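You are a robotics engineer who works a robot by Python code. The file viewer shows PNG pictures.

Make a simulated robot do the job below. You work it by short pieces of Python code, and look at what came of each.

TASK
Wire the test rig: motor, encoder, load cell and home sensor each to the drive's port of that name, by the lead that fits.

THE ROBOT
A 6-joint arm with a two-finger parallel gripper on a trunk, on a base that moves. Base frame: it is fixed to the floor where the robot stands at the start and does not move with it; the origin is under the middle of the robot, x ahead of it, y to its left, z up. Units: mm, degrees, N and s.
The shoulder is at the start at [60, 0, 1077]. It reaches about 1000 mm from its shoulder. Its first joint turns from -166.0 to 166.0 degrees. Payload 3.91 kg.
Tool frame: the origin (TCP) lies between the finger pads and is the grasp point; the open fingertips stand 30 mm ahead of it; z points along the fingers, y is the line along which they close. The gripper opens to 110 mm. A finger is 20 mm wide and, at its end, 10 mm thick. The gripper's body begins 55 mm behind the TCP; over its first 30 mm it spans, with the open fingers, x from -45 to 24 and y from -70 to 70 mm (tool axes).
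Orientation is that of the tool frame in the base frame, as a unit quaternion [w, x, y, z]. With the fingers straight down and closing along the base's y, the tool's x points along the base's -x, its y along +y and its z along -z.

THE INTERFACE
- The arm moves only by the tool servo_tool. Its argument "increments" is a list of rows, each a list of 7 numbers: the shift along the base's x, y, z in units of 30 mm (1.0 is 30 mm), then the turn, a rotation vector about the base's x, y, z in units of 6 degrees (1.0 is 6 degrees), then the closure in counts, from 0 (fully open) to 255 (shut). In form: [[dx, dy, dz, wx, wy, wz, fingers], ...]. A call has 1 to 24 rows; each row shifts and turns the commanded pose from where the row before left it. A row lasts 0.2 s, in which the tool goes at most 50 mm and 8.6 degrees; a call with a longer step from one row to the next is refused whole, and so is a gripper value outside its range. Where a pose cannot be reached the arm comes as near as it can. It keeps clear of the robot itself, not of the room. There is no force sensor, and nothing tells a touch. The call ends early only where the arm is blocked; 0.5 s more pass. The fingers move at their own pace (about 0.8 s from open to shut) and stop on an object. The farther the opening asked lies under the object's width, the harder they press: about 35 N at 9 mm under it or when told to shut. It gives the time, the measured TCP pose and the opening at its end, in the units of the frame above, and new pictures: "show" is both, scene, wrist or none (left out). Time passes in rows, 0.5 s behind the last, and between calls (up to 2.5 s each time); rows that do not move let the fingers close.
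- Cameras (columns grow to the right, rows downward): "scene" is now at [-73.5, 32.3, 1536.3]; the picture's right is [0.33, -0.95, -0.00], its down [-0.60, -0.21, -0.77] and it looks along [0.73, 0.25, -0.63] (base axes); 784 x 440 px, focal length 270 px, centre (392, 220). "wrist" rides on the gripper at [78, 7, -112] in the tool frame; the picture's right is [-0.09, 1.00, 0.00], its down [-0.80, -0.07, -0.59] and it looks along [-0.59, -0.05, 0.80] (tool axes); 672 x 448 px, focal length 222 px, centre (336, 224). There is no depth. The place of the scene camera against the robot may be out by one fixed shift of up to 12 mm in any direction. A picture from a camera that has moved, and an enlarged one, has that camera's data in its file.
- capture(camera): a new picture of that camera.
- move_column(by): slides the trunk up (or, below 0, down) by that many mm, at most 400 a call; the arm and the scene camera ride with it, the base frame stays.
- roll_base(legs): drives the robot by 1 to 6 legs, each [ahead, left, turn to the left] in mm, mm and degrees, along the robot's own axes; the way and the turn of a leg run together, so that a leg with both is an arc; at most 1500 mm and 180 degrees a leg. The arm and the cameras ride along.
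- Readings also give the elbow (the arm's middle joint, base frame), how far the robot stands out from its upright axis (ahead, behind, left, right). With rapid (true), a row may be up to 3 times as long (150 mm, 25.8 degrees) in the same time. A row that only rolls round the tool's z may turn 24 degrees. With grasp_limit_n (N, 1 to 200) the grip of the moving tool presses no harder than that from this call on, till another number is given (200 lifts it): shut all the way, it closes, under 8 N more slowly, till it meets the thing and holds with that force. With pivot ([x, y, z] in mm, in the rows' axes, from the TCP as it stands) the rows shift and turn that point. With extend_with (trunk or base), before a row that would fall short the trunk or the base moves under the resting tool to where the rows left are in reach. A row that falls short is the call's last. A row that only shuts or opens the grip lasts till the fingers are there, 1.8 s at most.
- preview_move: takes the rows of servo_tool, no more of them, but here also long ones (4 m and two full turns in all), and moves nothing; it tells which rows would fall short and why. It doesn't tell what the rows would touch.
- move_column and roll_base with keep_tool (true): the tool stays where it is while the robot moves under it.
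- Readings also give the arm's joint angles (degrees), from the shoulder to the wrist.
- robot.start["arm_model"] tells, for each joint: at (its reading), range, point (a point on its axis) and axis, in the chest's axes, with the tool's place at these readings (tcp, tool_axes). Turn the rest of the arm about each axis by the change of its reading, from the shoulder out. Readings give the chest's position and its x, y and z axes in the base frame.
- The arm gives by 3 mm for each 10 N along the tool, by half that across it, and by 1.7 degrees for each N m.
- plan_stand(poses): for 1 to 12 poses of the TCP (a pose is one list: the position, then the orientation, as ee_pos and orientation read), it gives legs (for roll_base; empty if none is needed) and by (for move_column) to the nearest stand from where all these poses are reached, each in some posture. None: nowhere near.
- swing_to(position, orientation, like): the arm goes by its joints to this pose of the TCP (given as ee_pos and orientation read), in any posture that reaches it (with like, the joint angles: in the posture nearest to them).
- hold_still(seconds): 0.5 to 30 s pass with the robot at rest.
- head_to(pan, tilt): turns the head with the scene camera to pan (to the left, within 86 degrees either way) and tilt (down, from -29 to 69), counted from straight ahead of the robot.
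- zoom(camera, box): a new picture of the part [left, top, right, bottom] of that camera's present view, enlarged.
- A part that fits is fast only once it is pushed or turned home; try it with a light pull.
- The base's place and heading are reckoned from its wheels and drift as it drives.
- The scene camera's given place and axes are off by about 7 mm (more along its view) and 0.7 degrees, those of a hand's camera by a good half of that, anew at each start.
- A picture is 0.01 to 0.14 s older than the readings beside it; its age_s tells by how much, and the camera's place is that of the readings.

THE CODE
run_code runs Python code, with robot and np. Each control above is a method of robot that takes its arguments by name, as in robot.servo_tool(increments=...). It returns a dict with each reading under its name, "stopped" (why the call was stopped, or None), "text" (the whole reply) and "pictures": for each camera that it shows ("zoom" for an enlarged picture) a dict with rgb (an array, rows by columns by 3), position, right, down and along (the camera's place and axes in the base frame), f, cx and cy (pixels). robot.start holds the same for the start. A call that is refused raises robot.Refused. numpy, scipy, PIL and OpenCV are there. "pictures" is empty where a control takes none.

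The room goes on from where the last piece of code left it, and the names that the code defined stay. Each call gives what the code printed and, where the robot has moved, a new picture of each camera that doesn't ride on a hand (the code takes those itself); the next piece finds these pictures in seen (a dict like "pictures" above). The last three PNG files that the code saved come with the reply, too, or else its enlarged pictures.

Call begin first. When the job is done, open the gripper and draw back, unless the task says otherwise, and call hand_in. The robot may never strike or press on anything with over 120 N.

Request:
begin()

```text
The code runs in /workdir/runs/start0.
t: 0.0
ee_pos: [458.4, -206.5, 1254.5]
orientation: [0.001, 0.0, 1.0, 0.0]
grip_width: 110.2
joint angles: [19.0, 17.5, 0.0, 71.1, 0.0, 91.4, -19.0]
elbow: [140.1, -27.2, 1500.6]
trunk travel left (down, up): [-492.0, 48.0]
robot x, y, heading: [2.8, 2.3, -0.1]
stands out: [519.0, 280.0, 280.0, 280.0]
chest position: [0.2, -1.4, 1076.6]
chest axes: [[1.0, 0.0, -0.0006], [0.0, 1.0, 0.0005], [0.0006, -0.0005, 1.0]]
head pan, tilt: [19.1, 39.4]
at 0 s; pictures: scene
```

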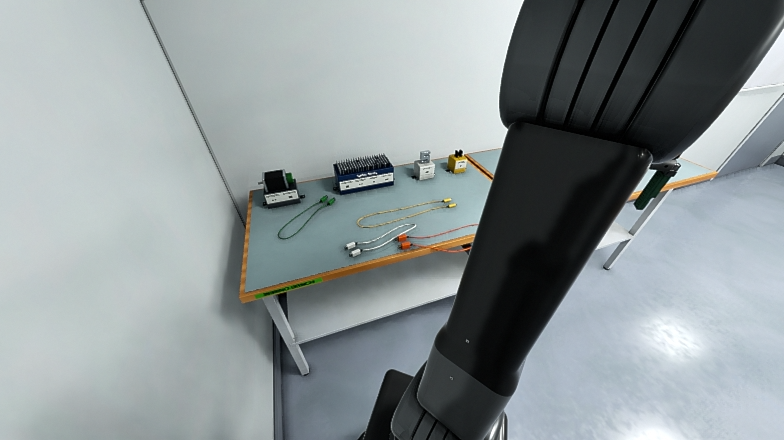

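```python
import json
s=robot.start
for k,v in s.items():
    if k!='pictures': print(k, v)
for k,p in s['pictures'].items():
    print(k,{a:b for a,b in p.items() if a!='rgb'})
r=robot.zoom(camera='scene',box=[240,130,500,290])
print(r['text'])
r=robot.capture(camera='wrist')
from PIL import Image
Image.fromarray(r['pictures']['wrist']['rgb']).save('w.png')
r=robot.zoom(camera='scene',box=[240,130,500,290])
Image.fromarray(r['pictures']['zoom']['rgb']).save('z.png')
```

```text
stopped None
text t: 0.0
ee_pos: [458.4, -206.5, 1254.5]
orientation: [0.001, 0.0, 1.0, 0.0]
grip_width: 110.2
joint angles: [19.0, 17.5, 0.0, 71.1, 0.0, 91.4, -19.0]
elbow: [140.1, -27.2, 1500.6]
trunk travel left (down, up): [-492.0, 48.0]
robot x, y, heading: [2.8, 2.3, -0.1]
stands out: [519.0, 280.0, 280.0, 280.0]
chest position: [0.2, -1.4, 1076.6]
chest axes: [[1.0, 0.0, -0.0006], [0.0, 1.0, 0.0005], [0.0006, -0.0005, 1.0]]
head pan, tilt: [19.1, 39.4]
t 0.0
ee_pos [458.4, -206.5, 1254.5]
orientation [0.001, 0.0, 1.0, 0.0]
grip_width 110.2
joint angles [19.0, 17.5, 0.0, 71.1, 0.0, 91.4, -19.0]
elbow [140.1, -27.2, 1500.6]
trunk travel left (down, up) [-492.0, 48.0]
robot x, y, heading [2.8, 2.3, -0.1]
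stands out [519.0, 280.0, 280.0, 280.0]
chest position [0.2, -1.4, 1076.6]
chest axes [[1.0, 0.0, -0.0006], [0.0, 1.0, 0.0005], [0.0006, -0.0005, 1.0]]
head pan, tilt [19.1, 39.4]
arm_model {'at': [18.96, 17.54, 0.0, 71.1, 0.0, 91.36, -18.96], 'range': [[-164.0, 164.0], [-84.0, 118.0], [0.0, 0.0], [2.0, 152.0], [-164.0, 164.0], [-115.0, 115.0], [-172.0, 172.0]], 'point': [[59.4, 0.4, -179.8], [59.3, 0.5, 0.2], [96.0, -12.1, 123.2], [136.5, -25.9, 425.3], [246.6, -63.7, 378.1], [456.9, -204.8, 384.2], [456.9, -204.8, 314.2]], 'axis': [[0.0006, -0.0005, -1.0], [0.3249, 0.9458, -0.0002], [0.0, 0.0, 0.0], [0.3249, 0.9458, -0.0002], [0.9455, -0.3248, 0.0246], [0.3249, 0.9458, -0.0003], [0.0007, -0.0006, -1.0]], 'slides': [False, False, False, False, False, False, False], 'tcp': [457.0, -204.9, 179.2], 'tool_axes': [[-1.0, 0.0, -0.0007], [0.0, 1.0, -0.0006], [0.0007, -0.0006, -1.0]]}
scene {'position': array([ -73.5,   32.3, 1536.3]), 'right': array([ 3.269e-01, -9.451e-01, -7.000e-04]), 'down': array([-0.5998, -0.2069, -0.7729]), 'along': array([ 0.7303,  0.253 , -0.6345]), 'f': 270.5, 'cx': 392.0, 'cy': 220.0, 'age_s': 0.034}
wrist {'position': array([ 381.7, -198.4, 1364.8]), 'right': array([ 0.089,  0.996, -0.   ]), 'down': array([ 0.8023, -0.0717,  0.5927]), 'along': array([ 0.5903, -0.0528, -0.8055]), 'f': 222.1, 'cx': 336.0, 'cy': 224.0, 'age_s': 0.049}
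2.75 times; it has an f, cx and cy of its own
at 0 s; pictures: w.png, z.png
```

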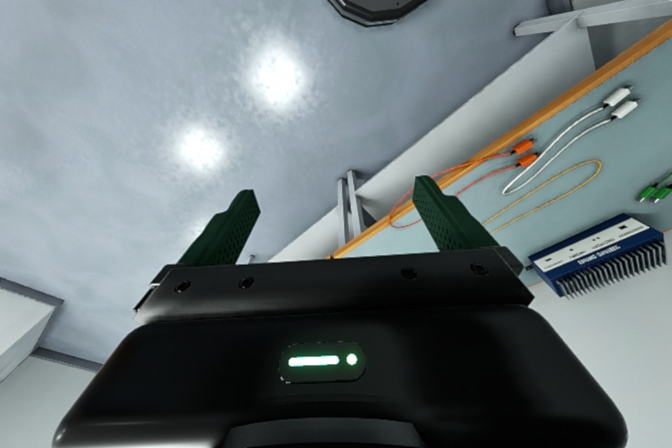

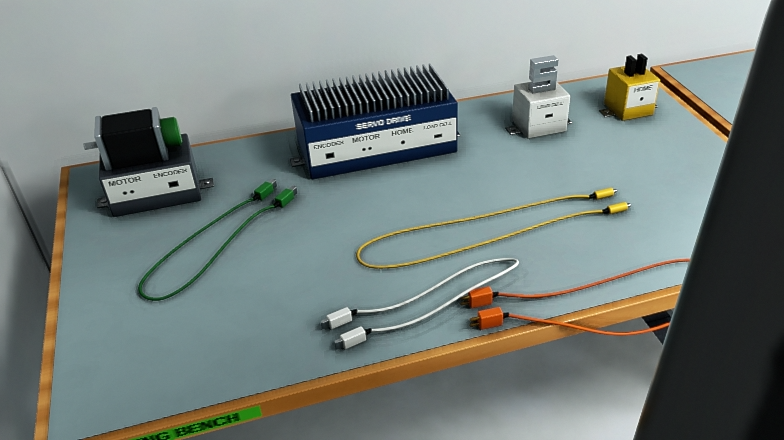

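```python
from scipy.spatial.transform import Rotation as Rot
import cv2
np.set_printoptions(precision=2,suppress=True,linewidth=150)
def save(p,name):
    Image.fromarray(p['rgb']).save(name)
def zoom(cam,box,name=None):
    r=robot.zoom(camera=cam,box=box); p=r['pictures']['zoom']
    if name: save(p,name)
    return p
def ray(p,u,v):
    d=np.array(p['along'])+np.array(p['right'])*(u-p['cx'])/p['f']+np.array(p['down'])*(v-p['cy'])/p['f']
    return np.array(p['position'],float), d/np.linalg.norm(d)
def onz(p,u,v,z):
    o,d=ray(p,u,v); return o+d*(z-o[2])/d[2]
def proj(p,X):
    d=np.array(X,float)-p['position']; z=d@p['along']
    return np.array([p['cx']+p['f']*(d@p['right'])/z, p['cy']+p['f']*(d@p['down'])/z])
def tri(obs):
    A=np.zeros((3,3));b=np.zeros(3)
    for p,u,v in obs:
        o,d=ray(p,u,v);M=np.eye(3)-np.outer(d,d);A+=M;b+=M@o
    X=np.linalg.solve(A,b)
    return X,[np.linalg.norm(proj(p,X)-[u,v]) for p,u,v in obs]
z0=r['pictures']['zoom']; w0=robot.capture(camera='wrist')['pictures']['wrist']
a=zoom('scene',[255,150,385,223],'a.png')
b=zoom('scene',[350,135,480,208],'b.png')
c=zoom('scene',[335,195,465,268],'c.png')
print(tri([(z0,340,317),(w0,618,96)]))
print(tri([(z0,353,337),(w0,626,108)]))
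print(tri([(z0,480,297),(w0,528,160)]),tri([(z0,490,317),(w0,523,146)]))
```

```text
(array([498.06, 371.49, 866.4 ]), [np.float64(15.537363854237343), np.float64(11.107096018421135)])
(array([504.32, 367.21, 864.13]), [np.float64(7.136689150039416), np.float64(4.940359112159353)])
(array([607.33, 228.77, 866.82]), [np.float64(3.0780094710448034), np.float64(1.801379620573645)]) (array([573.35, 204.28, 868.45]), [np.float64(4.130473088469665), np.float64(2.418291575603009)])
at 0 s; pictures: a.png, b.png, c.png
```

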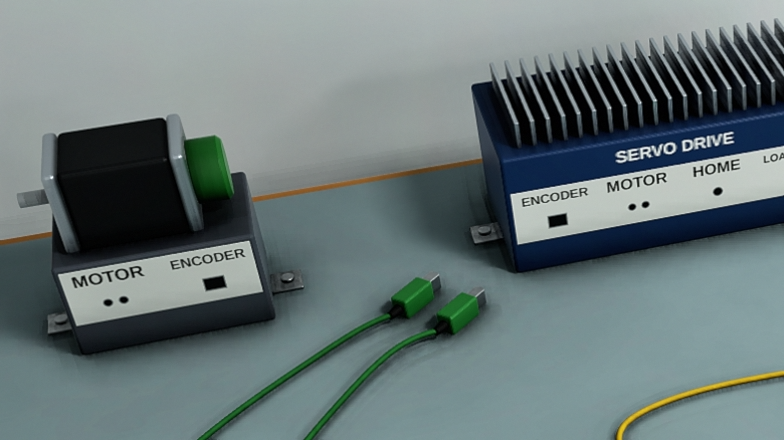

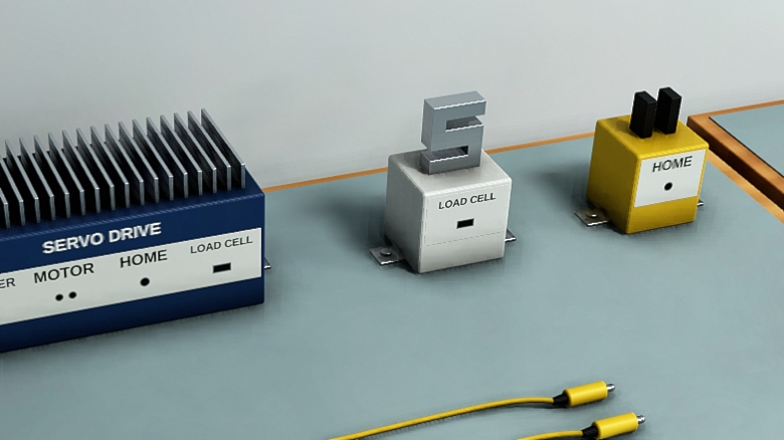

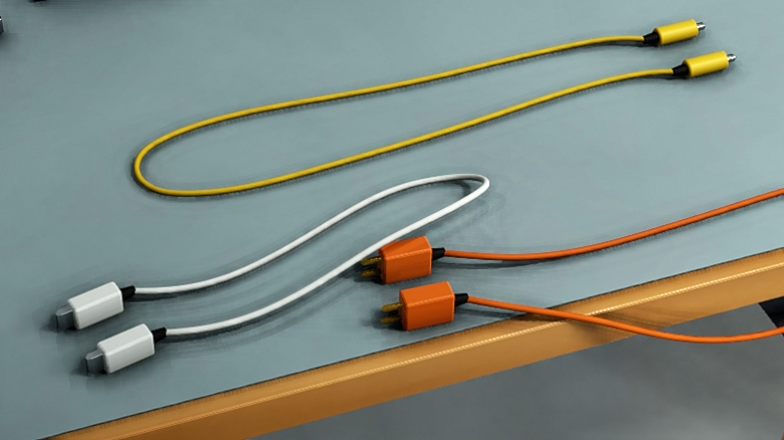

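```python
s0=robot.start['pictures']['scene']
Z=858
for n,(u,v) in dict(FL=(240,294),BL=(250,192),F2=(470,237),BR=(466,154)).items(): print(n,onz(s0,u,v,Z))
for n,(u,v) in dict(mot_fl=(111,216),mot_fr=(200,200),dr_fl=(311,179),dr_fr=(457,151),lc_fl=(529,137),lc_fr=(567,131),h_fl=(620,120),h_fr=(653,115),g1=(265,190),g2=(286,197),y1=(604,193),y2=(617,208),w1=(340,317),w2=(353,337),o1=(480,297),o2=(490,317),gl=(145,298),yl=(358,258),wl=(518,263),e1=(250,402),e2=(660,300)).items(): print(n,onz(z0,u,v,Z))
```

```text
FL [233.36 615.88 858.  ]
BL [686.39 975.52 858.  ]
F2 [707.64   0.01 858.  ]
BR [1395.4   100.62  858.  ]
mot_fl [609.5  816.88 858.  ]
mot_fr [689.14 713.09 858.  ]
dr_fl [797.7  576.51 858.  ]
dr_fr [955.06 380.35 858.  ]
lc_fl [1039.75  275.74  858.  ]
lc_fr [1081.64  217.11  858.  ]
h_fl [1151.26  134.46  858.  ]
h_fr [1189.28   80.2   858.  ]
g1 [746.09 631.11 858.  ]
g2 [740.   590.23 858.  ]
y1 [913.22 121.09 858.  ]
y2 [880.    95.11 858.  ]
w1 [526.28 393.82 858.  ]
w2 [499.42 362.9  858.  ]
o1 [621.12 234.31 858.  ]
o2 [589.43 210.83 858.  ]
gl [474.16 654.28 858.  ]
yl [641.57 421.37 858.  ]
wl [704.79 204.79 858.  ]
e1 [367.44 431.1  858.  ]
e2 [693.28   7.44 858.  ]
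at 0 s; pictures: none, as the robot has not moved
```

```python
H=np.radians(37.6)
def uv(X): return np.array([X[0]*np.cos(H)+X[1]*np.sin(H), -X[0]*np.sin(H)+X[1]*np.cos(H), X[2]])
for (u,v) in [(281,435),(280,380),(279,340),(305,374),(608,268)]: print(uv(onz(s0,u,v,0)))
r=robot.roll_base(legs=[[0,0,37.7]])
print(r['text'])
r=robot.head_to(pan=0,tilt=42)
print(r['text'])
```

```text
[435.55 445.2    0.  ]
[677.61 446.27   0.  ]
[903.07 448.77   0.  ]
[666.09 320.51   0.  ]
[  702.76 -1852.37     0.  ]
t: 2.1
ee_pos: [487.4, 114.1, 1254.8]
orientation: [-0.002, -0.321, 0.947, 0.0]
grip_width: 110.2
joint angles: [18.9, 17.5, 0.0, 71.1, -0.1, 91.4, -18.9]
elbow: [123.7, 63.1, 1499.0]
trunk travel left (down, up): [-492.0, 48.0]
robot x, y, heading: [3.8, -1.1, 37.1]
stands out: [519.0, 280.0, 280.0, 280.0]
chest position: [1.5, 0.4, 1076.6]
chest axes: [[0.7944, 0.6074, -0.0007], [-0.6074, 0.7944, 0.0004], [0.0008, 0.0001, 1.0]]
head pan, tilt: [19.1, 39.4]
t: 3.3
ee_pos: [489.2, 114.1, 1254.3]
orientation: [-0.001, -0.32, 0.947, -0.001]
grip_width: 110.2
joint angles: [18.9, 17.5, 0.0, 71.1, 0.0, 91.4, -18.9]
elbow: [125.6, 63.5, 1501.4]
trunk travel left (down, up): [-492.0, 48.0]
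robot x, y, heading: [3.8, -1.2, 37.0]
stands out: [519.0, 280.0, 280.0, 280.0]
chest position: [1.5, 0.3, 1076.6]
chest axes: [[0.7952, 0.6064, -0.0006], [-0.6064, 0.7952, 0.0005], [0.0008, 0.0, 1.0]]
head pan, tilt: [-0.1, 42.0]
at 3 s; pictures: scene
```

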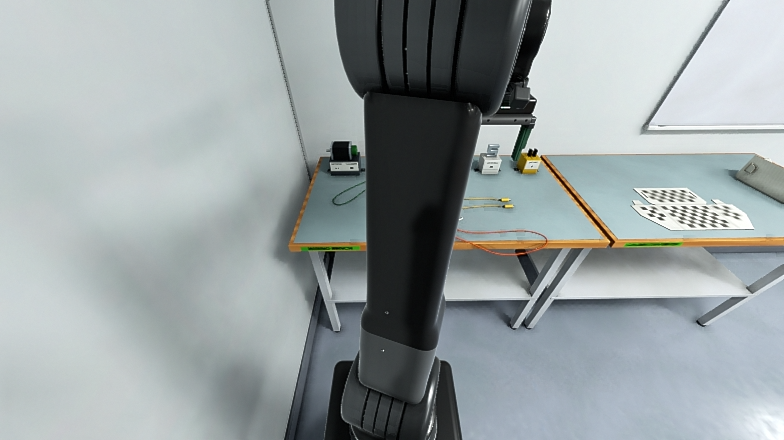

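```python
RH=Rot.from_euler('z',H).as_matrix()   # table -> base
def T2B(x): return RH@np.array(x,float)
def B2T(x): return RH.T@np.array(x,float)
def Rq(q): return Rot.from_quat([q[1],q[2],q[3],q[0]]).as_matrix()
def qR(R):
    q=Rot.from_matrix(R).as_quat(); return [q[3],q[0],q[1],q[2]]
def ori(yaw,tilt,roll=0):  # in table frame
    y=np.radians(yaw);t=np.radians(tilt)
    f=np.array([np.cos(y),np.sin(y),0]);l=np.array([-np.sin(y),np.cos(y),0]);up=np.array([0,0,1.])
    R=np.column_stack([-f*np.cos(t)-up*np.sin(t),l,-up*np.cos(t)+f*np.sin(t)])
    return Rot.from_rotvec(f*np.radians(roll)).as_matrix()@R
ST={'g':0}
def upd(r):
    ST['r']=r; ST['p']=B2T(r['ee_pos']); ST['R']=RH.T@Rq(r['orientation']); ST['w']=r['grip_width']
    return r
def ypr(R):
    l=R[:,1]; yaw=np.degrees(np.arctan2(-l[0],l[1])); roll=np.degrees(np.arcsin(l[2]))
    y=np.radians(yaw); f=np.array([np.cos(y),np.sin(y),0])
    return np.array([yaw,np.degrees(np.arcsin(R[:,2]@f)),roll])
def stat():
    r=ST['r']; print('t',r['t'],'p',ST['p'],'ytr',ypr(ST['R']),'w',ST['w'],'j',r['joint angles'],'stop',r['stopped'])
def rows_to(p0,R0,p1,R1,step=30,rstep=6,g=None):
    dp=T2B(np.array(p1)-p0); rv=np.degrees(T2B(Rot.from_matrix(R1@R0.T).as_rotvec()))
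    n=int(max(1,np.ceil(np.linalg.norm(dp)/step),np.ceil(np.linalg.norm(rv)/rstep)))
    return [list(dp/n/30)+list(rv/n/6)+[ST['g'] if g is None else g] for i in range(n)]
def run(rows,**kw):
    for i in range(0,len(rows),24):
        r=upd(robot.servo_tool(increments=[[float(x) for x in q] for q in rows[i:i+24]],**kw))
        if r['stopped']: print('STOPPED',r['stopped'],r['text']); break
    return r
def goto(p,R=None,step=30,rstep=6,pr=True,**kw):
    R=ST['R'] if R is None else R
    r=run(rows_to(ST['p'],ST['R'],p,R,step,rstep),**kw)
    if pr: stat()
    return r
def prev(p,R):
    rows=rows_to(ST['p'],ST['R'],p,R,100,20)
    return robot.preview_move(increments=[[float(x) for x in q] for q in rows])['text']
r=upd(robot.roll_base(legs=[[200,-40,0.6]])); print(r['text'])
print(prev([660,-100,1150],ori(0,0)))
```

```text
t: 5.2
ee_pos: [673.7, 210.7, 1254.2]
orientation: [-0.001, -0.324, 0.946, 0.001]
grip_width: 110.2
joint angles: [18.9, 17.6, 0.0, 71.1, 0.0, 91.4, -18.9]
elbow: [312.2, 155.4, 1504.0]
trunk travel left (down, up): [-492.0, 48.0]
robot x, y, heading: [190.3, 92.4, 37.9]
stands out: [520.0, 280.0, 280.0, 280.0]
chest position: [187.0, 92.0, 1076.2]
chest axes: [[0.7896, 0.6136, -0.0009], [-0.6136, 0.7896, 0.0005], [0.001, 0.0001, 1.0]]
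head pan, tilt: [-0.1, 42.0]
every row is in reach
at 5 s; pictures: scene
```

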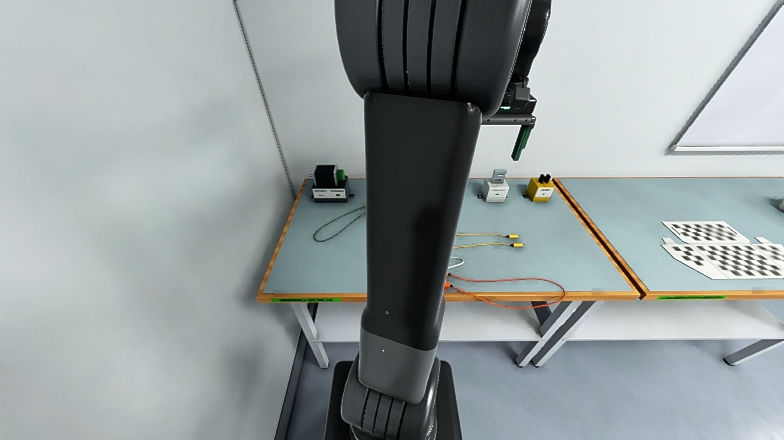

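```python
def cap(name=None,flip=True):
    r=robot.capture(camera='wrist'); p=r['pictures']['wrist']
    p=tbl(p); p['ee']=ST['p'].copy(); p['R']=ST['R'].copy()
    if name: save(p,name)
    return p
def tbl(p):
    p=dict(p)
    for k in ['position','right','down','along']: p[k]=B2T(p[k])
    return p
def wz(box,name=None,cam='wrist'):
    p=tbl(zoom(cam,[float(b) for b in box],name)); p['ee']=ST['p'].copy(); p['R']=ST['R'].copy(); return p
goto([700,-100,1150],ori(0,0))
p=cap('a.png')
print(robot.capture(camera='wrist').keys())
print(ST['R'].T@(p['position']-ST['p']), [ST['R'].T@p[k] for k in ['right','down','along']])
```

```text
t 7.8 p [ 700.31 -101.21 1150.5 ] ytr [ 0.21 -0.11  0.04] w 110.2 j [-0.5, 20.0, 0.0, 84.9, 0.0, 75.0, 0.5] stop None
dict_keys(['stopped', 'text', 'taken', 'pictures'])
[  77.44    6.08 -112.55] [array([-0.09,  1.  , -0.  ]), array([-0.8 , -0.07, -0.59]), array([-0.59, -0.05,  0.8 ])]
at 8 s; pictures: scene, a.png
```

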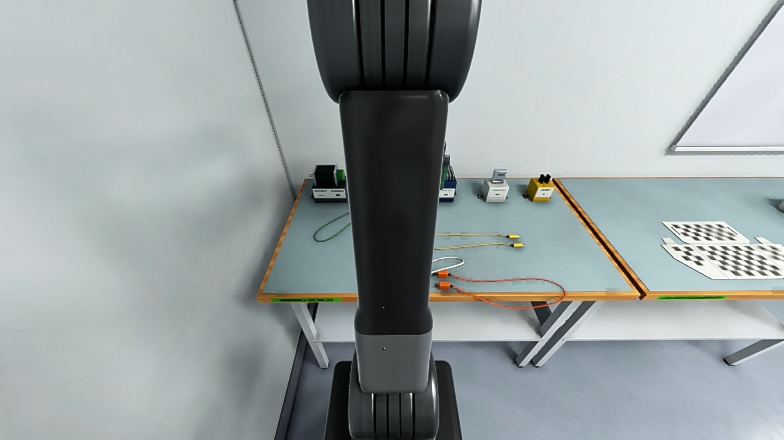

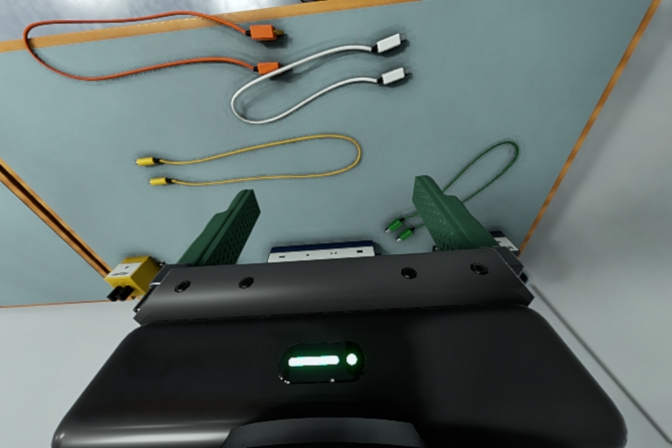

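```python
goto([650,-100,1020],ori(0,0))
p=cap('a.png')
def zat(p,X,half=56,name=None):
    u,v=proj(p,X); hw=half; hh=half*2/3
    u=np.clip(u,hw,672-hw); v=np.clip(v,hh,448-hh)
    return wz([u-hw,v-hh,u+hw,v+hh],name)
z1=zat(p,[615,-160,866],100,'b.png')
z2=zat(p,[640,5,866],100,'c.png')
```

```text
t 9.3 p [ 650.62  -99.68 1019.  ] ytr [-0.15 -0.25 -0.03] w 110.2 j [-0.7, 24.7, 0.0, 103.8, 0.0, 51.6, 1.1] stop None
at 9 s; pictures: scene, a.png, b.png, c.png
```

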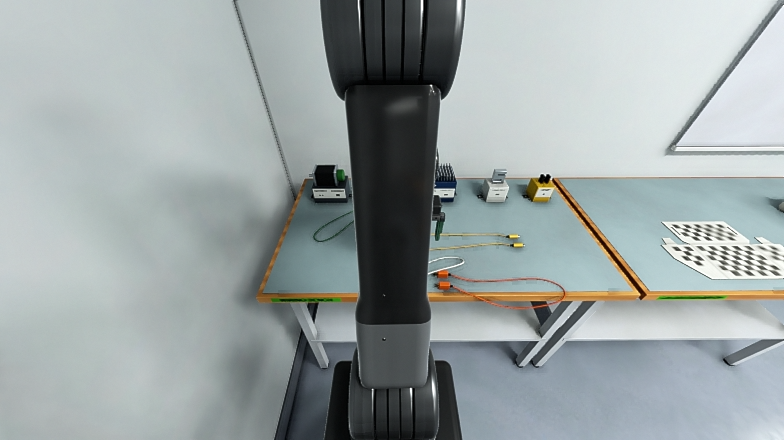

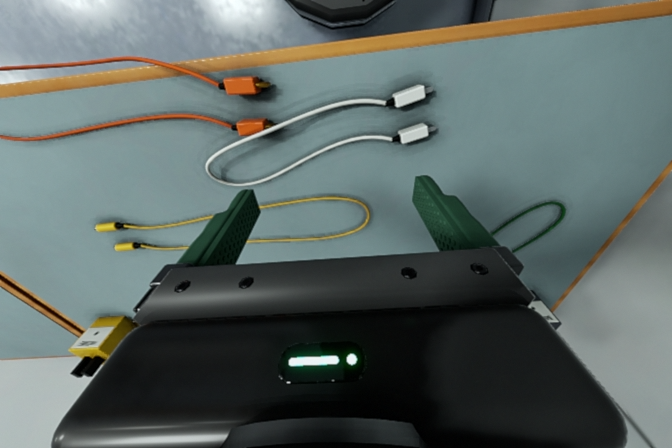

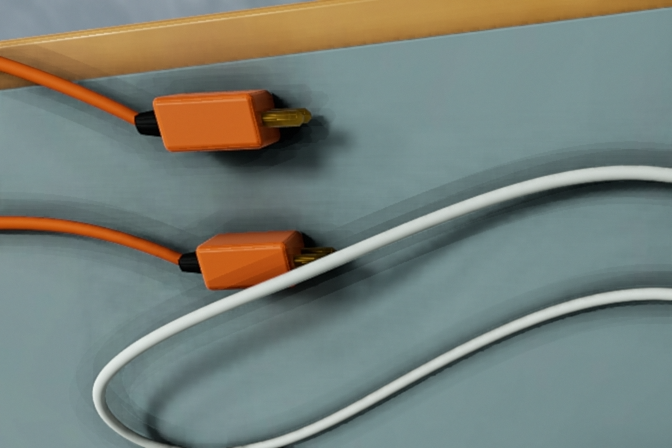

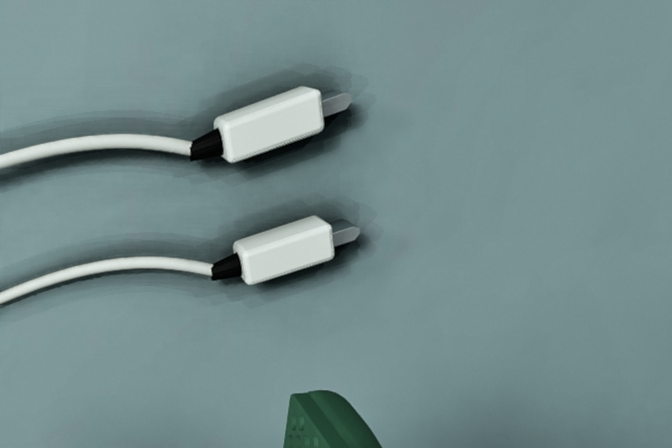

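```python
print(prev([640,-20,960],ori(-90,25)))
goto([640,-20,1020],ori(-90,25))
goto([640,-20,960],ori(-90,25))
p=cap('a.png')
z1=zat(p,[615,-160,866],56,'b.png')
z2=zat(p,[640,5,866],100,'c.png')
```

```text
every row is in reach
t 13.0 p [ 637.16  -18.5  1022.8 ] ytr [-90.18  25.31  -0.12] w 110.2 j [-24.6, 27.0, 0.0, 109.2, -27.1, 58.2, 132.4] stop None
t 14.1 p [641.48 -19.94 960.  ] ytr [-89.69  25.1    0.19] w 110.2 j [-23.9, 35.0, 0.0, 112.3, -31.6, 47.9, 138.5] stop None
at 14 s; pictures: scene, a.png, b.png, c.png
```

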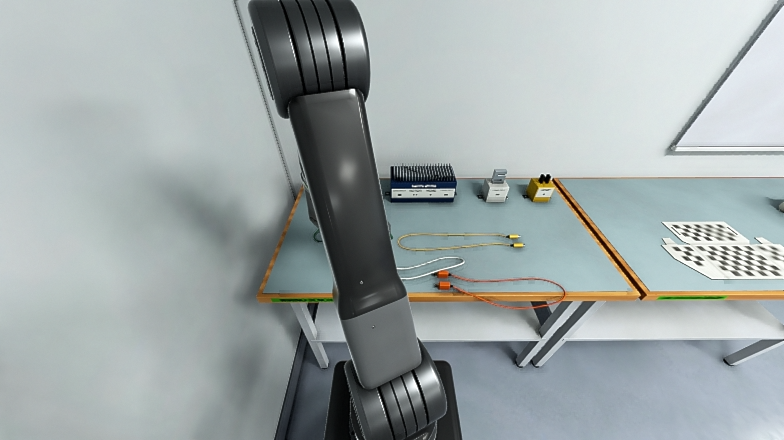

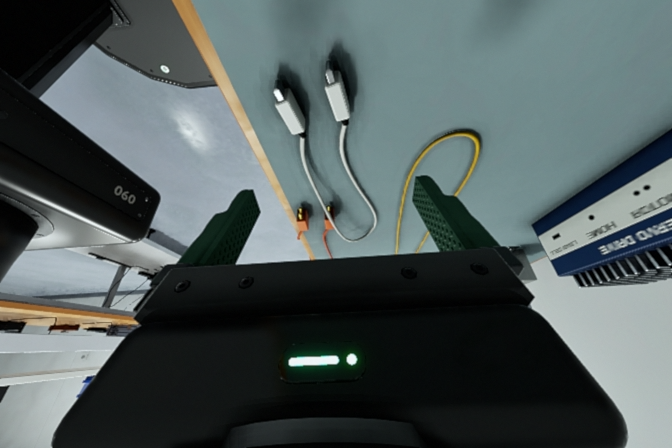

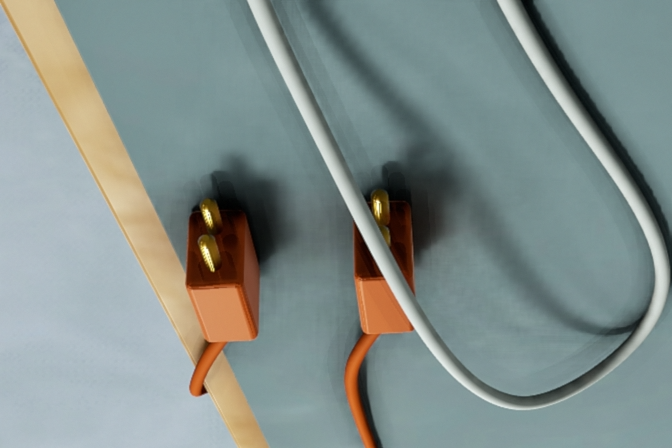

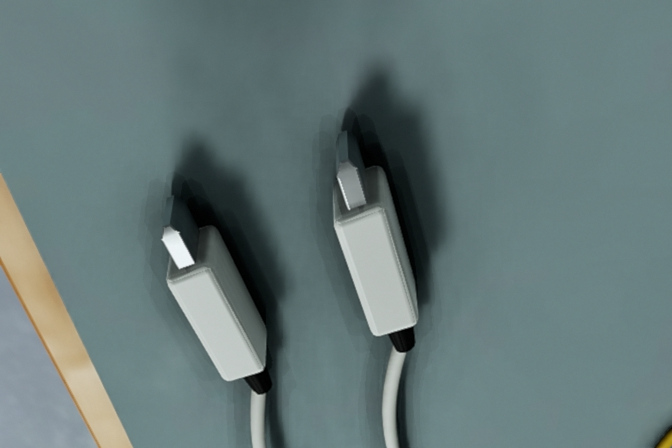

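```python
V={}
V['wo1']=(p,z1,z2)
goto([700,-20,1020],ori(-40,25))
goto([860,20,980],ori(0,25))
p=cap('a.png')
z1=zat(p,[955,30,866],70,'b.png')
z2=zat(p,[985,-90,895],70,'c.png')
V['g1']=(p,z1,z2)
```

```text
t 16.3 p [ 701.93  -20.93 1021.2 ] ytr [-40.12  24.85  -0.27] w 110.2 j [-18.9, 26.3, 0.0, 112.8, -40.0, 34.5, 91.4] stop None
t 18.1 p [857.81  20.71 977.8 ] ytr [ 0.05 25.02  0.01] w 110.2 j [-13.7, 43.0, 0.0, 87.8, -13.6, 25.4, 24.9] stop None
at 18 s; pictures: scene, a.png, b.png, c.png
```

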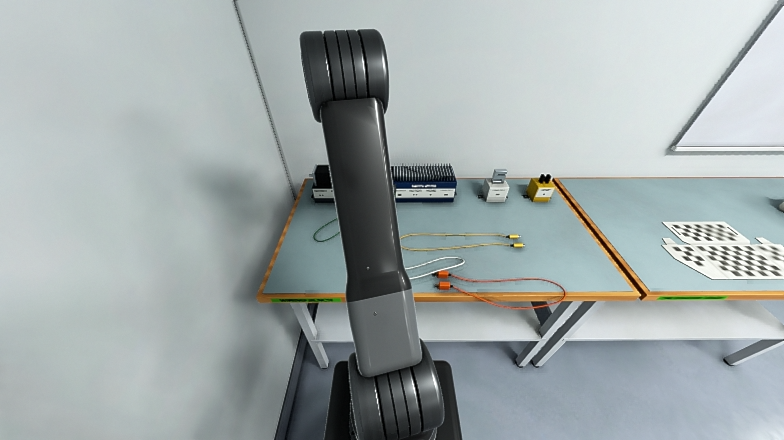

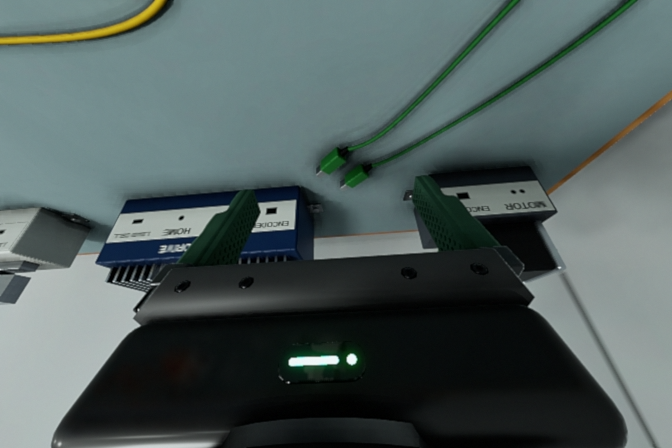

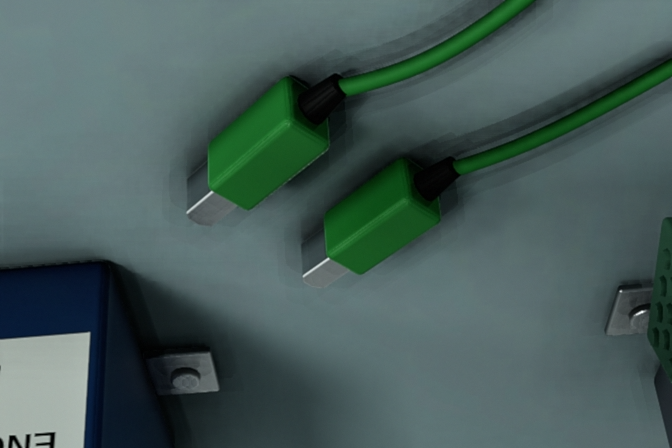

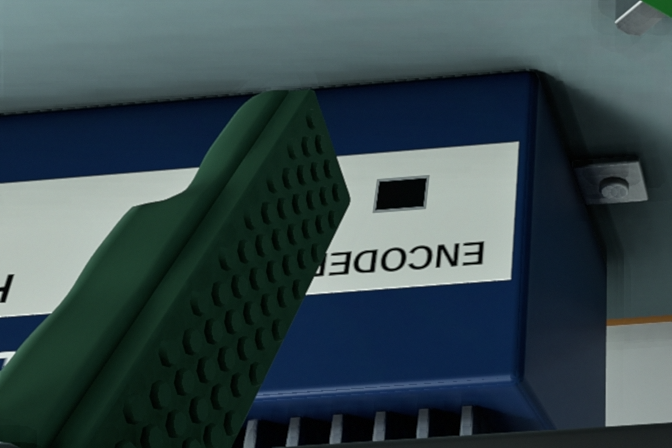

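```python
def onu(p,u,v,U):
    o,d=ray(p,u,v); return o+d*(U-o[0])/d[0]
for n,(a,b) in dict(d_enc=(272,211),d_home=(181,218),d_lc=(138,221),m_enc=(463,196),m_a=(514,192),m_b=(522,191)).items(): print(n,onu(p,a,b,985))
for k in V:
    for q in V[k]:
        print(q['R'].T@(q['position']-q['ee']), q['R'].T@q['along']*100, q['R'].T@q['right']*100,q['f'],q['cx'],q['cy'])
for i in range(3):
    r=upd(robot.hold_still(seconds=0.5)); q=cap(); stat(); print(q['position'],q['R'].T@(q['position']-q['ee']), q['R'].T@q['along']*100)
goto([860,-155,980],ori(0,25))
p=cap('a.png')
z1=zat(p,[985,-155,895],80,'b.png')
```

```text
d_enc [985.   -72.01 886.92]
d_home [ 985.   -197.31  887.22]
d_lc [ 985.   -258.62  886.86]
m_enc [985.   174.68 885.87]
m_a [985.   237.12 885.61]
m_b [985.   247.02 885.02]
[  78.      7.58 -111.28] [-59.25  -5.42  80.37] [-8.86 99.61  0.19] 222.1 336.0 224.0
[  78.      7.58 -111.28] [-59.25  -5.42  80.37] [-8.86 99.61  0.19] 1332.6 423.0 301.4
[  78.      7.58 -111.28] [-59.25  -5.42  80.37] [-8.86 99.61  0.19] 746.3 370.9 681.5
[  76.02    5.71 -110.42] [-59.21  -5.25  80.41] [-8.81 99.61  0.02] 222.1 336.0 224.0
[  76.02    5.71 -110.42] [-59.21  -5.25  80.41] [-8.81 99.61  0.02] 1066.1 282.2 447.0
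[  76.02    5.71 -110.42] [-59.21  -5.25  80.41] [-8.81 99.61  0.02] 1066.1 710.9 256.4
t 18.6 p [858.2   21.05 978.3 ] ytr [ 0.03 24.99 -0.09] w 110.2 j [-13.7, 43.0, 0.0, 87.7, -13.7, 25.4, 25.1] stop None
[ 742.25   27.16 1044.3 ] [  77.21    6.07 -108.81] [-59.25  -5.21  80.39]
t 19.1 p [858.2   21.05 978.3 ] ytr [ 0.03 24.99 -0.09] w 110.2 j [-13.7, 43.0, 0.0, 87.7, -13.7, 25.4, 25.1] stop None
[ 742.17   27.23 1044.3 ] [  77.29    6.13 -108.84] [-59.26  -5.23  80.38]
t 19.6 p [858.2   21.05 978.3 ] ytr [ 0.03 24.99 -0.09] w 110.2 j [-13.7, 43.0, 0.0, 87.7, -13.7, 25.4, 25.1] stop None
[ 742.17   27.23 1044.4 ] [  77.24    6.13 -108.93] [-59.26  -5.23  80.38]
t 21.2 p [ 861.28 -157.53  980.4 ] ytr [ 0.05 25.02  0.01] w 110.2 j [6.0, 43.4, 0.0, 82.6, 5.2, 29.1, -9.8] stop None
at 21 s; pictures: scene, a.png, b.png
```

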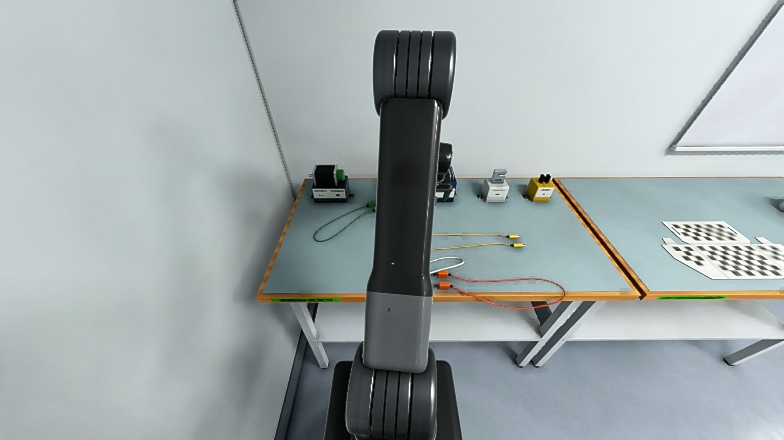

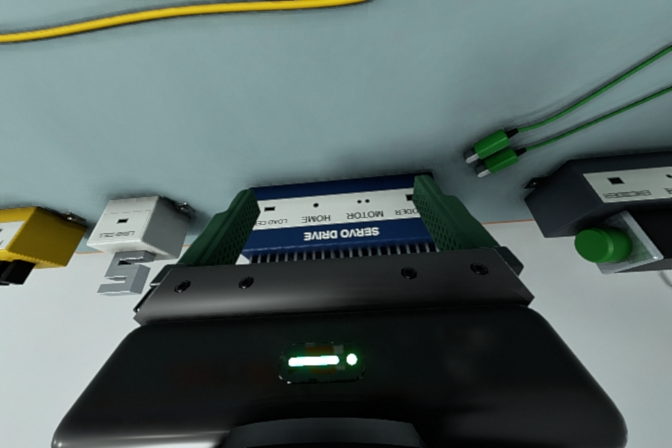

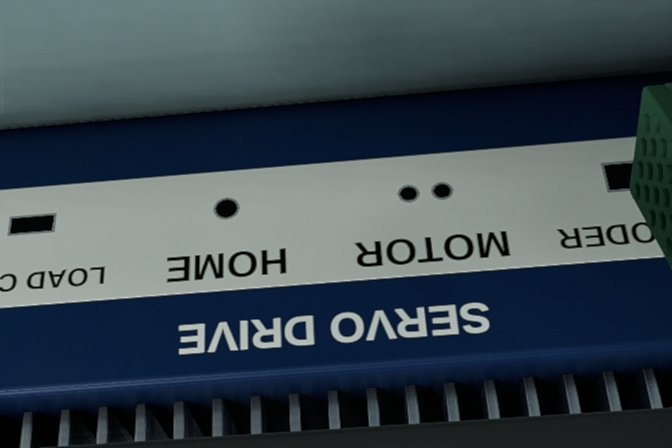

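```python
P={}
for n,(a,b) in dict(d_lc=(32,224),d_home=(227,208),d_mB=(408,193),d_mA=(442,190)).items(): P[n]=onu(z1,a,b,985); print(n,P[n])
P['d_enc']=np.array([985,-72,887.]);P['m_enc']=np.array([985,174.7,886]);P['m_B']=np.array([985,237,885.6]);P['m_A']=np.array([985,247,885.2])
P['l_lc']=onu(p,123,221,985); print(P['l_lc'])
def blobs(z,amin=60,amax=9000):
    g=cv2.GaussianBlur(z['rgb'].astype(np.float32).mean(2),(0,0),0.8)
    out=[]
    m=(g<55).astype(np.uint8)
    n,lab,st,ce=cv2.connectedComponentsWithStats(m)
    for i in range(1,n):
        a=st[i,4]
        if a<amin or a>amax: continue
        x,y,w,h=st[i,:4]
        if x<12 or y<12 or x+w>660 or y+h>436: continue
        mm=(lab==i).astype(np.uint8)
        hull=cv2.convexHull(cv2.findNonZero(mm)); 
        if a/max(1,cv2.contourArea(hull))<0.93: continue
        ring=cv2.dilate(mm,np.ones((13,13)))-cv2.dilate(mm,np.ones((9,9)))
        rv=g[ring>0]
        if np.percentile(rv,3)<85: continue
        out.append((ce[i][0],ce[i][1],a))
    return out
OBS=[]
def sight(names,tol=4.5,Pd=None,corr=None):
    Pd=P if Pd is None else Pd
    p=cap(); res={}
    for n in names:
        pc=corr(p) if corr else p
        if (Pd[n]-p['position'])@p['along']<30: continue
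        u,v=proj(pc,Pd[n])
        if not(15<u<657 and 15<v<270): continue
        z=zat(pc,Pd[n],56); zc=corr(z) if corr else z
        bl=blobs(z)
        if not bl: continue
        e=proj(zc,Pd[n]); d=[np.hypot(b[0]-e[0],b[1]-e[1]) for b in bl]; i=int(np.argmin(d))
        dist=np.linalg.norm(Pd[n]-p['position'])
        if d[i]/z['f']*dist<tol:
            zz={k:v for k,v in z.items() if k!='rgb'}
            res[n]=(zz,bl[i][0],bl[i][1])
    return res
names=['d_lc','d_home','d_mB','d_mA','d_enc','m_enc','l_lc']
o=sight(names); OBS.append(o); print({k:v[1:] for k,v in o.items()})
for pos,o3 in [([880,-155,950],(0,35,0)),([880,-120,970],(-30,25,0)),([880,-200,970],(30,25,0))]:
    goto(pos,ori(*o3)); o=sight(names); OBS.append(o); print({k:np.round(v[1:]) for k,v in o.items()})
```

```text
d_lc [ 985.   -250.67  886.6 ]
d_home [ 985.   -188.72  886.13]
d_mB [ 985.   -132.28  885.64]
d_mA [ 985.   -121.78  885.48]
[ 985.   -454.54  888.26]
{'d_lc': (np.float64(335.53748006379584), np.float64(224.0901116427432)), 'd_home': (np.float64(335.0635738831615), np.float64(224.2577319587629)), 'd_mB': (np.float64(336.52890173410407), np.float64(224.27167630057804)), 'd_mA': (np.float64(335.9050279329609), np.float64(224.8659217877095)), 'l_lc': (np.float64(333.50837004405287), np.float64(223.50837004405287))}
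t 22.0 p [ 879.3  -153.48  949.7 ] ytr [-0.12 35.19  0.11] w 110.2 j [5.9, 46.9, 0.0, 84.8, 14.1, 13.7, -18.2] stop None
{'d_home': array([327., 231.]), 'd_mB': array([332., 232.]), 'd_mA': array([332., 233.])}
t 23.6 p [ 878.86 -119.95  970.7 ] ytr [-30.09  24.65   0.  ] w 110.2 j [-2.1, 46.7, 0.0, 84.0, -26.1, 30.7, 52.8] stop None
{'d_lc': array([322., 225.]), 'd_home': array([320., 225.]), 'd_mB': array([320., 225.]), 'd_mA': array([318., 226.])}
t 26.3 p [ 878.72 -200.11  970.5 ] ytr [29.99 25.24 -0.08] w 110.2 j [15.0, 49.2, 0.0, 69.3, 24.9, 45.6, -59.9] stop None
{'d_home': array([345., 227.]), 'd_mB': array([346., 228.]), 'd_mA': array([346., 228.])}
at 26 s; pictures: scene, 077_zoom.png, 078_zoom.png, 079_zoom.png
```

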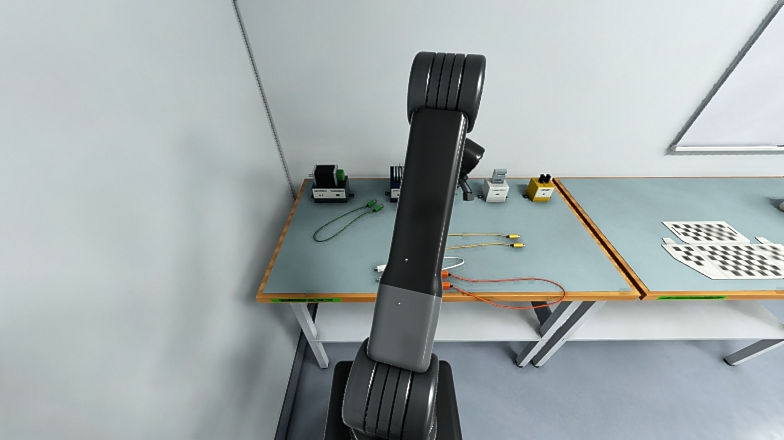

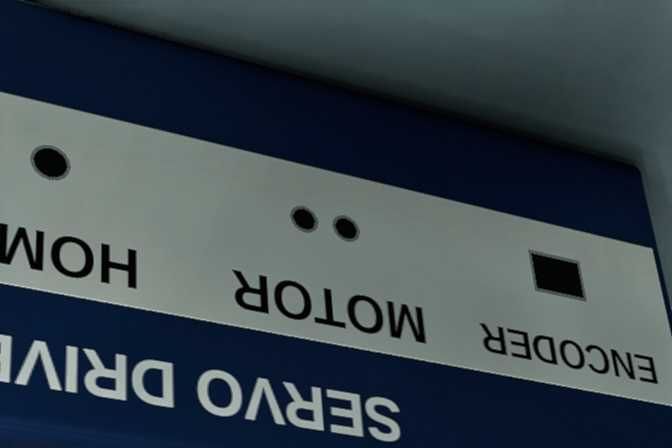

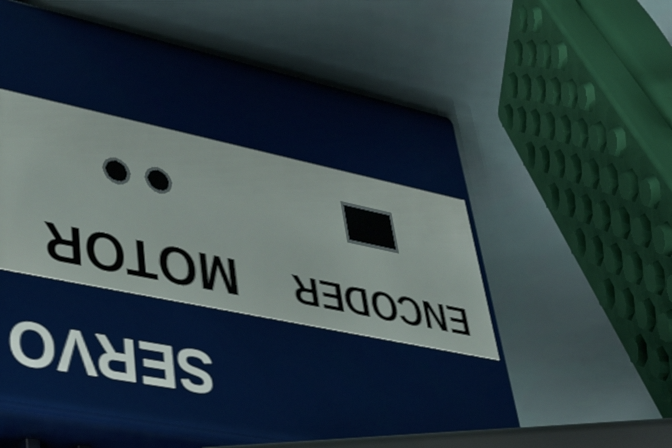

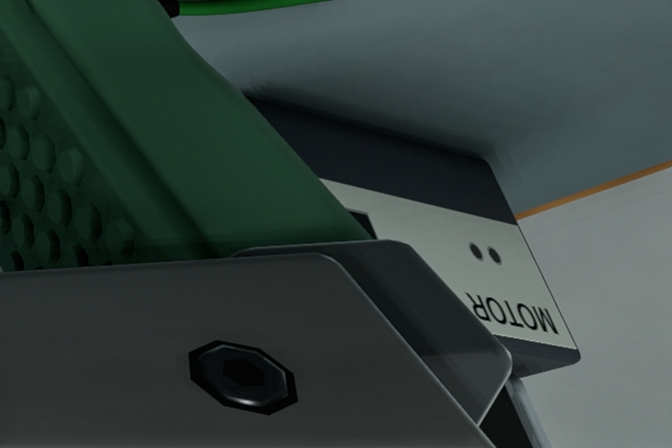

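```python
P['d_enc']=np.array([985,-65,885.5]); 
o=sight(['d_enc']); OBS[-1].update(o)
names=['d_lc','d_home','d_mB','d_mA','d_enc']
for pos,o3 in [([900,-170,990],(45,15,0)),([900,-130,980],(0,10,25)),([930,-150,1010],(0,0,0)),([900,-170,980],(0,12,-25)),([900,-120,980],(-50,20,0)),([900,-100,950],(0,25,0)),([900,-210,950],(0,25,0)),([780,-150,1020],(0,25,0))]:
    goto(pos,ori(*o3)); o=sight(names,tol=5); OBS.append(o); print({k:np.round(v[1:]) for k,v in o.items()})
from scipy.optimize import least_squares
def mkcorr(x):
    dR=Rot.from_rotvec(np.radians(x[3:6])).as_matrix()
    def corr(p):
        q=dict(p); C=np.column_stack([p['right'],p['down'],p['along']])
        q['position']=p['position']+C@x[:3]; C=C@dR
        q['right'],q['down'],q['along']=C.T
        return q
    return corr
def fit(OBS,names):
    def res(x):
        c=mkcorr(x[:6]); out=[]
        for o in OBS:
            for n,(z,u,v) in o.items():
                if n not in names: continue
                X=x[6+3*names.index(n):9+3*names.index(n)]
                zc=c(z); out+=list((proj(zc,X)-[u,v])/z['f']*((X-zc['position'])@zc['along']))
        return np.array(out+list(x[:3]/4*0.1)+list(x[3:6]/0.4*0.1))
    s=least_squares(res,np.concatenate([np.zeros(6)]+[P[n] for n in names]))
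    cov=np.linalg.inv(s.jac.T@s.jac)*np.mean(s.fun**2)
    return s,np.sqrt(np.diag(cov))
s,sd=fit(OBS,names)
print(s.x[:6],sd[:6]); print(s.x[6:].reshape(-1,3),sd[6:9]); print(np.sqrt(np.mean(s.fun**2))); print(s.fun)
cap('a.png');
```

```text
t 27.5 p [ 900.73 -169.73  989.2 ] ytr [44.69 15.17 -0.12] w 110.2 j [10.0, 51.8, 0.0, 59.9, 14.1, 60.0, -60.6] stop None
{'d_lc': array([345., 226.]), 'd_home': array([345., 226.]), 'd_mB': array([347., 227.]), 'd_mA': array([346., 228.]), 'd_enc': array([347., 227.])}
t 29.7 p [ 900.9  -130.99  979.6 ] ytr [ 0.32 10.08 25.02] w 110.2 j [11.3, 53.7, 0.0, 57.8, 29.0, 65.8, -20.5] stop None
{'d_home': array([330., 212.]), 'd_mB': array([333., 212.]), 'd_mA': array([333., 213.]), 'd_enc': array([335., 212.])}
t 31.3 p [ 929.36 -149.11 1010.2 ] ytr [-0.3  -0.29  0.22] w 110.2 j [4.0, 57.0, 0.0, 47.1, 0.2, 76.1, -3.5] stop None
{'d_home': array([325., 208.]), 'd_mB': array([326., 207.]), 'd_mA': array([326., 207.])}
t 32.7 p [ 900.84 -170.57  979.2 ] ytr [  0.31  12.04 -25.08] w 110.2 j [-0.6, 51.6, 0.0, 74.0, -34.9, 46.9, 20.5] stop None
{'d_lc': array([328., 219.]), 'd_home': array([327., 218.]), 'd_mB': array([327., 217.])}
t 35.0 p [ 897.94 -119.11  982.3 ] ytr [-50.08  20.04  -0.01] w 110.2 j [-3.3, 50.0, 0.0, 73.0, -22.4, 47.0, 67.6] stop None
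{'d_lc': array([317., 222.])}
t 37.3 p [902.61 -99.11 949.1 ] ytr [-0.08 24.9   0.08] w 110.2 j [-0.5, 49.4, 0.0, 78.3, -0.9, 27.3, 1.5] stop None
{'d_mB': array([314., 219.]), 'd_mA': array([314., 220.]), 'd_enc': array([318., 218.])}
t 38.7 p [ 899.13 -212.29  951.1 ] ytr [-0.33 24.99 -0.02] w 110.2 j [11.1, 51.1, 0.0, 72.5, 8.5, 32.1, -16.8] stop None
{'d_lc': array([343., 226.]), 'd_home': array([345., 226.]), 'd_enc': array([354., 224.])}
t 40.4 p [ 779.47 -148.54 1017.9 ] ytr [ 0.27 24.9   0.  ] w 110.2 j [6.0, 31.9, 0.0, 95.6, 5.4, 27.8, -10.2] stop None
{'d_lc': array([334., 229.]), 'd_home': array([332., 229.]), 'd_mB': array([332., 229.]), 'd_mA': array([331., 230.]), 'd_enc': array([330., 229.])}
[ 2.49  2.92  1.61  0.45  0.05 -0.05] [0.51 0.52 0.49 0.09 0.1  0.11]
[[ 979.8  -245.78  891.51]
 [ 979.16 -185.83  891.68]
 [ 978.51 -131.05  891.54]
 [ 978.47 -120.98  891.49]
 [ 977.41  -66.24  891.87]] [0.48 0.41 0.58]
0.4303329711801116
[-0.55  0.13 -0.67  0.31 -0.8   0.2  -0.74  0.2   0.65 -0.09  0.13 -0.22  0.13 -0.25  0.22  0.24  0.04  0.26 -0.29  0.02 -0.21 -0.05 -0.2   0.52
 -0.29  0.43 -0.23  0.47  0.11  0.63  0.55 -0.13 -0.08 -0.28 -0.36 -0.55 -0.36 -0.52 -0.19 -0.56 -0.32 -0.11 -0.52 -0.18 -0.48 -0.21 -0.46 -0.38
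  0.66 -0.53  0.64 -0.72  0.71 -0.69 -0.1   0.27  0.11  0.28  0.45  0.1   0.23  0.34  0.89  1.04  0.96  1.    0.6   0.94 -0.49 -0.52 -0.5  -0.37
 -0.14 -0.47  0.46 -0.18  0.26 -0.01  0.06 -0.11  0.13 -0.11 -0.   -0.11  0.06  0.07  0.04  0.11  0.01 -0.01]
at 40 s; pictures: scene, a.png
```

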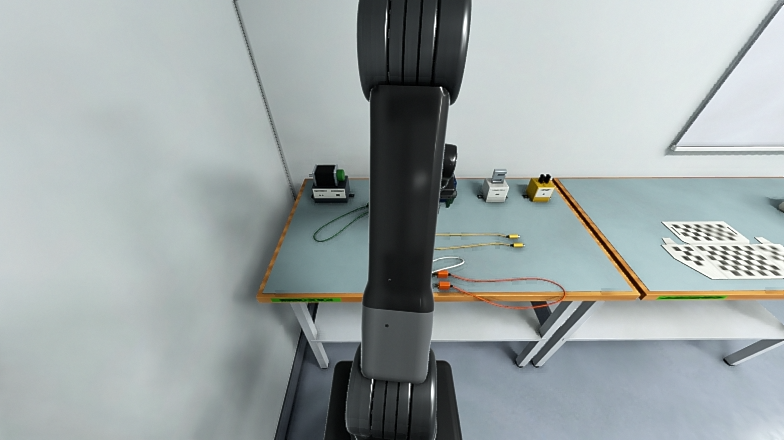

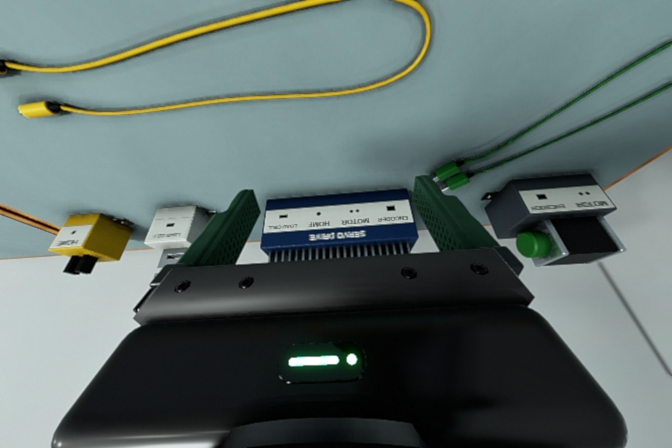

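```python
CX=s.x[:6].copy(); corr=mkcorr(CX)
for i,n in enumerate(names): P[n]=s.x[6+3*i:9+3*i].copy()
# test distortion / focal
def fit2(OBS,names):
    def res(x):
        c=mkcorr(x[:6]); out=[]
        for o in OBS:
            for n,(z,u,v) in o.items():
                if n not in names: continue
                X=x[8+3*names.index(n):11+3*names.index(n)]
                zc=c(z); q=(proj(zc,X)-[z['cx'],z['cy']])/z['f']; q=q*(1+x[6]+x[7]*(q@q))
                out+=list((q-(np.array([u,v])-[z['cx'],z['cy']])/z['f'])*((X-zc['position'])@zc['along']))
        return np.array(out+list(x[:3]/4*0.1)+list(x[3:6]/0.4*0.1))
    return least_squares(res,np.concatenate([np.zeros(8)]+[P[n] for n in names]))
s2=fit2(OBS,names); print(s2.x[:6],s2.x[6:8]*100,np.sqrt(np.mean(s2.fun**2)))
M=[];Rs=[]
for o in OBS:
    z=list(o.values())[0][0]; M.append(z['R'].T@(z['position']-z['ee'])); Rs.append(z['R'].T@np.column_stack([z['right'],z['down'],z['along']]))
M=np.array(M); print(M.mean(0),M.std(0)); Rm=Rot.from_matrix(Rs).mean().as_matrix(); print(Rm*100)
from PIL import ImageDraw
def rect(p,O,ex,ey,wx,wy,sc=8,grid=10,name=None,lab=True,gain=1.0):
    # picture of the plane O+a*ex+b*ey, a right, b up
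    W=int(2*wx*sc);Hh=int(2*wy*sc)
    a,b=np.meshgrid((np.arange(W)+.5)/sc-wx, wy-(np.arange(Hh)+.5)/sc)
    X=np.array(O,float)+a[...,None]*np.array(ex)+b[...,None]*np.array(ey)-p['position']
    zz=X@p['along']; mu=p['cx']+p['f']*(X@p['right'])/zz; mv=p['cy']+p['f']*(X@p['down'])/zz
    im=cv2.remap(p['rgb'],mu.astype(np.float32),mv.astype(np.float32),cv2.INTER_CUBIC)
    im=Image.fromarray((255*np.clip(im/255.*gain,0,1)**0.75).astype(np.uint8)); d=ImageDraw.Draw(im,'RGBA')
    if grid:
        for k in np.arange(-(wx//grid)*grid,wx+.01,grid):
            d.line([((k+wx)*sc,0),((k+wx)*sc,Hh)],fill=(255,0,0,110 if k==0 else 55)); d.text(((k+wx)*sc+2,2),'%g'%k,fill=(255,255,0,255))
        for k in np.arange(-(wy//grid)*grid,wy+.01,grid):
            d.line([(0,(wy-k)*sc),(W,(wy-k)*sc)],fill=(255,0,0,110 if k==0 else 55)); d.text((2,(wy-k)*sc+2),'%g'%k,fill=(255,255,0,255))
    if name: im.save(name)
    return im
def stack(ims,name,horiz=True):
    if horiz:
        o=Image.new('RGB',(sum(i.width for i in ims),max(i.height for i in ims)));x=0
        for i in ims: o.paste(i,(x,0));x+=i.width
    else:
        o=Image.new('RGB',(max(i.width for i in ims),sum(i.height for i in ims)));x=0
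        for i in ims: o.paste(i,(0,x));x+=i.height
    o.save(name); return o
def zc(X,half=56,p=None,name=None):
    p=corr(cap()) if p is None else p
    return corr(zat(p,X,half,name))
goto([890,-150,950],ori(0,28))
p=corr(cap())
ims=[rect(zc(P[n]+[0,0,-10],56,p),P[n],[0.013,-1,0],[0,0,1],20,40,sc=9,grid=5) for n in ['d_mA','d_home']]
goto([890,-66,950],ori(0,28)); ims.append(rect(zc(P['d_enc']+[0,0,-10]),P['d_enc'],[0.013,-1,0],[0,0,1],20,40,sc=9,grid=5))
goto([890,-240,950],ori(0,28)); ims.append(rect(zc(P['d_lc']+[0,0,-10]),P['d_lc'],[0.013,-1,0],[0,0,1],20,40,sc=9,grid=5))
stack(ims,'a.png');
```

```text
[ 2.51  2.82  2.37  0.44  0.05 -0.05] [-0.41  0.28] 0.42899317720037494
[  77.8     6.37 -110.99] [0.87 1.01 0.92]
[[ -8.79 -80.11 -59.2 ]
 [ 99.61  -7.07  -5.21]
 [ -0.01 -59.43  80.42]]
t 41.9 p [ 888.57 -150.77  951.2 ] ytr [ 0.34 28.04 -0.34] w 110.2 j [5.0, 48.2, 0.0, 80.3, 5.1, 23.4, -9.2] stop None
t 43.0 p [889.71 -64.56 950.  ] ytr [-0.57 27.97  0.04] w 110.2 j [-4.2, 47.8, 0.0, 83.9, -6.5, 20.5, 10.5] stop None
t 44.7 p [ 891.09 -242.07  950.4 ] ytr [ 0.11 28.08  0.2 ] w 110.2 j [14.6, 50.7, 0.0, 73.3, 14.1, 29.4, -25.1] stop None
at 45 s; pictures: scene, a.png
```

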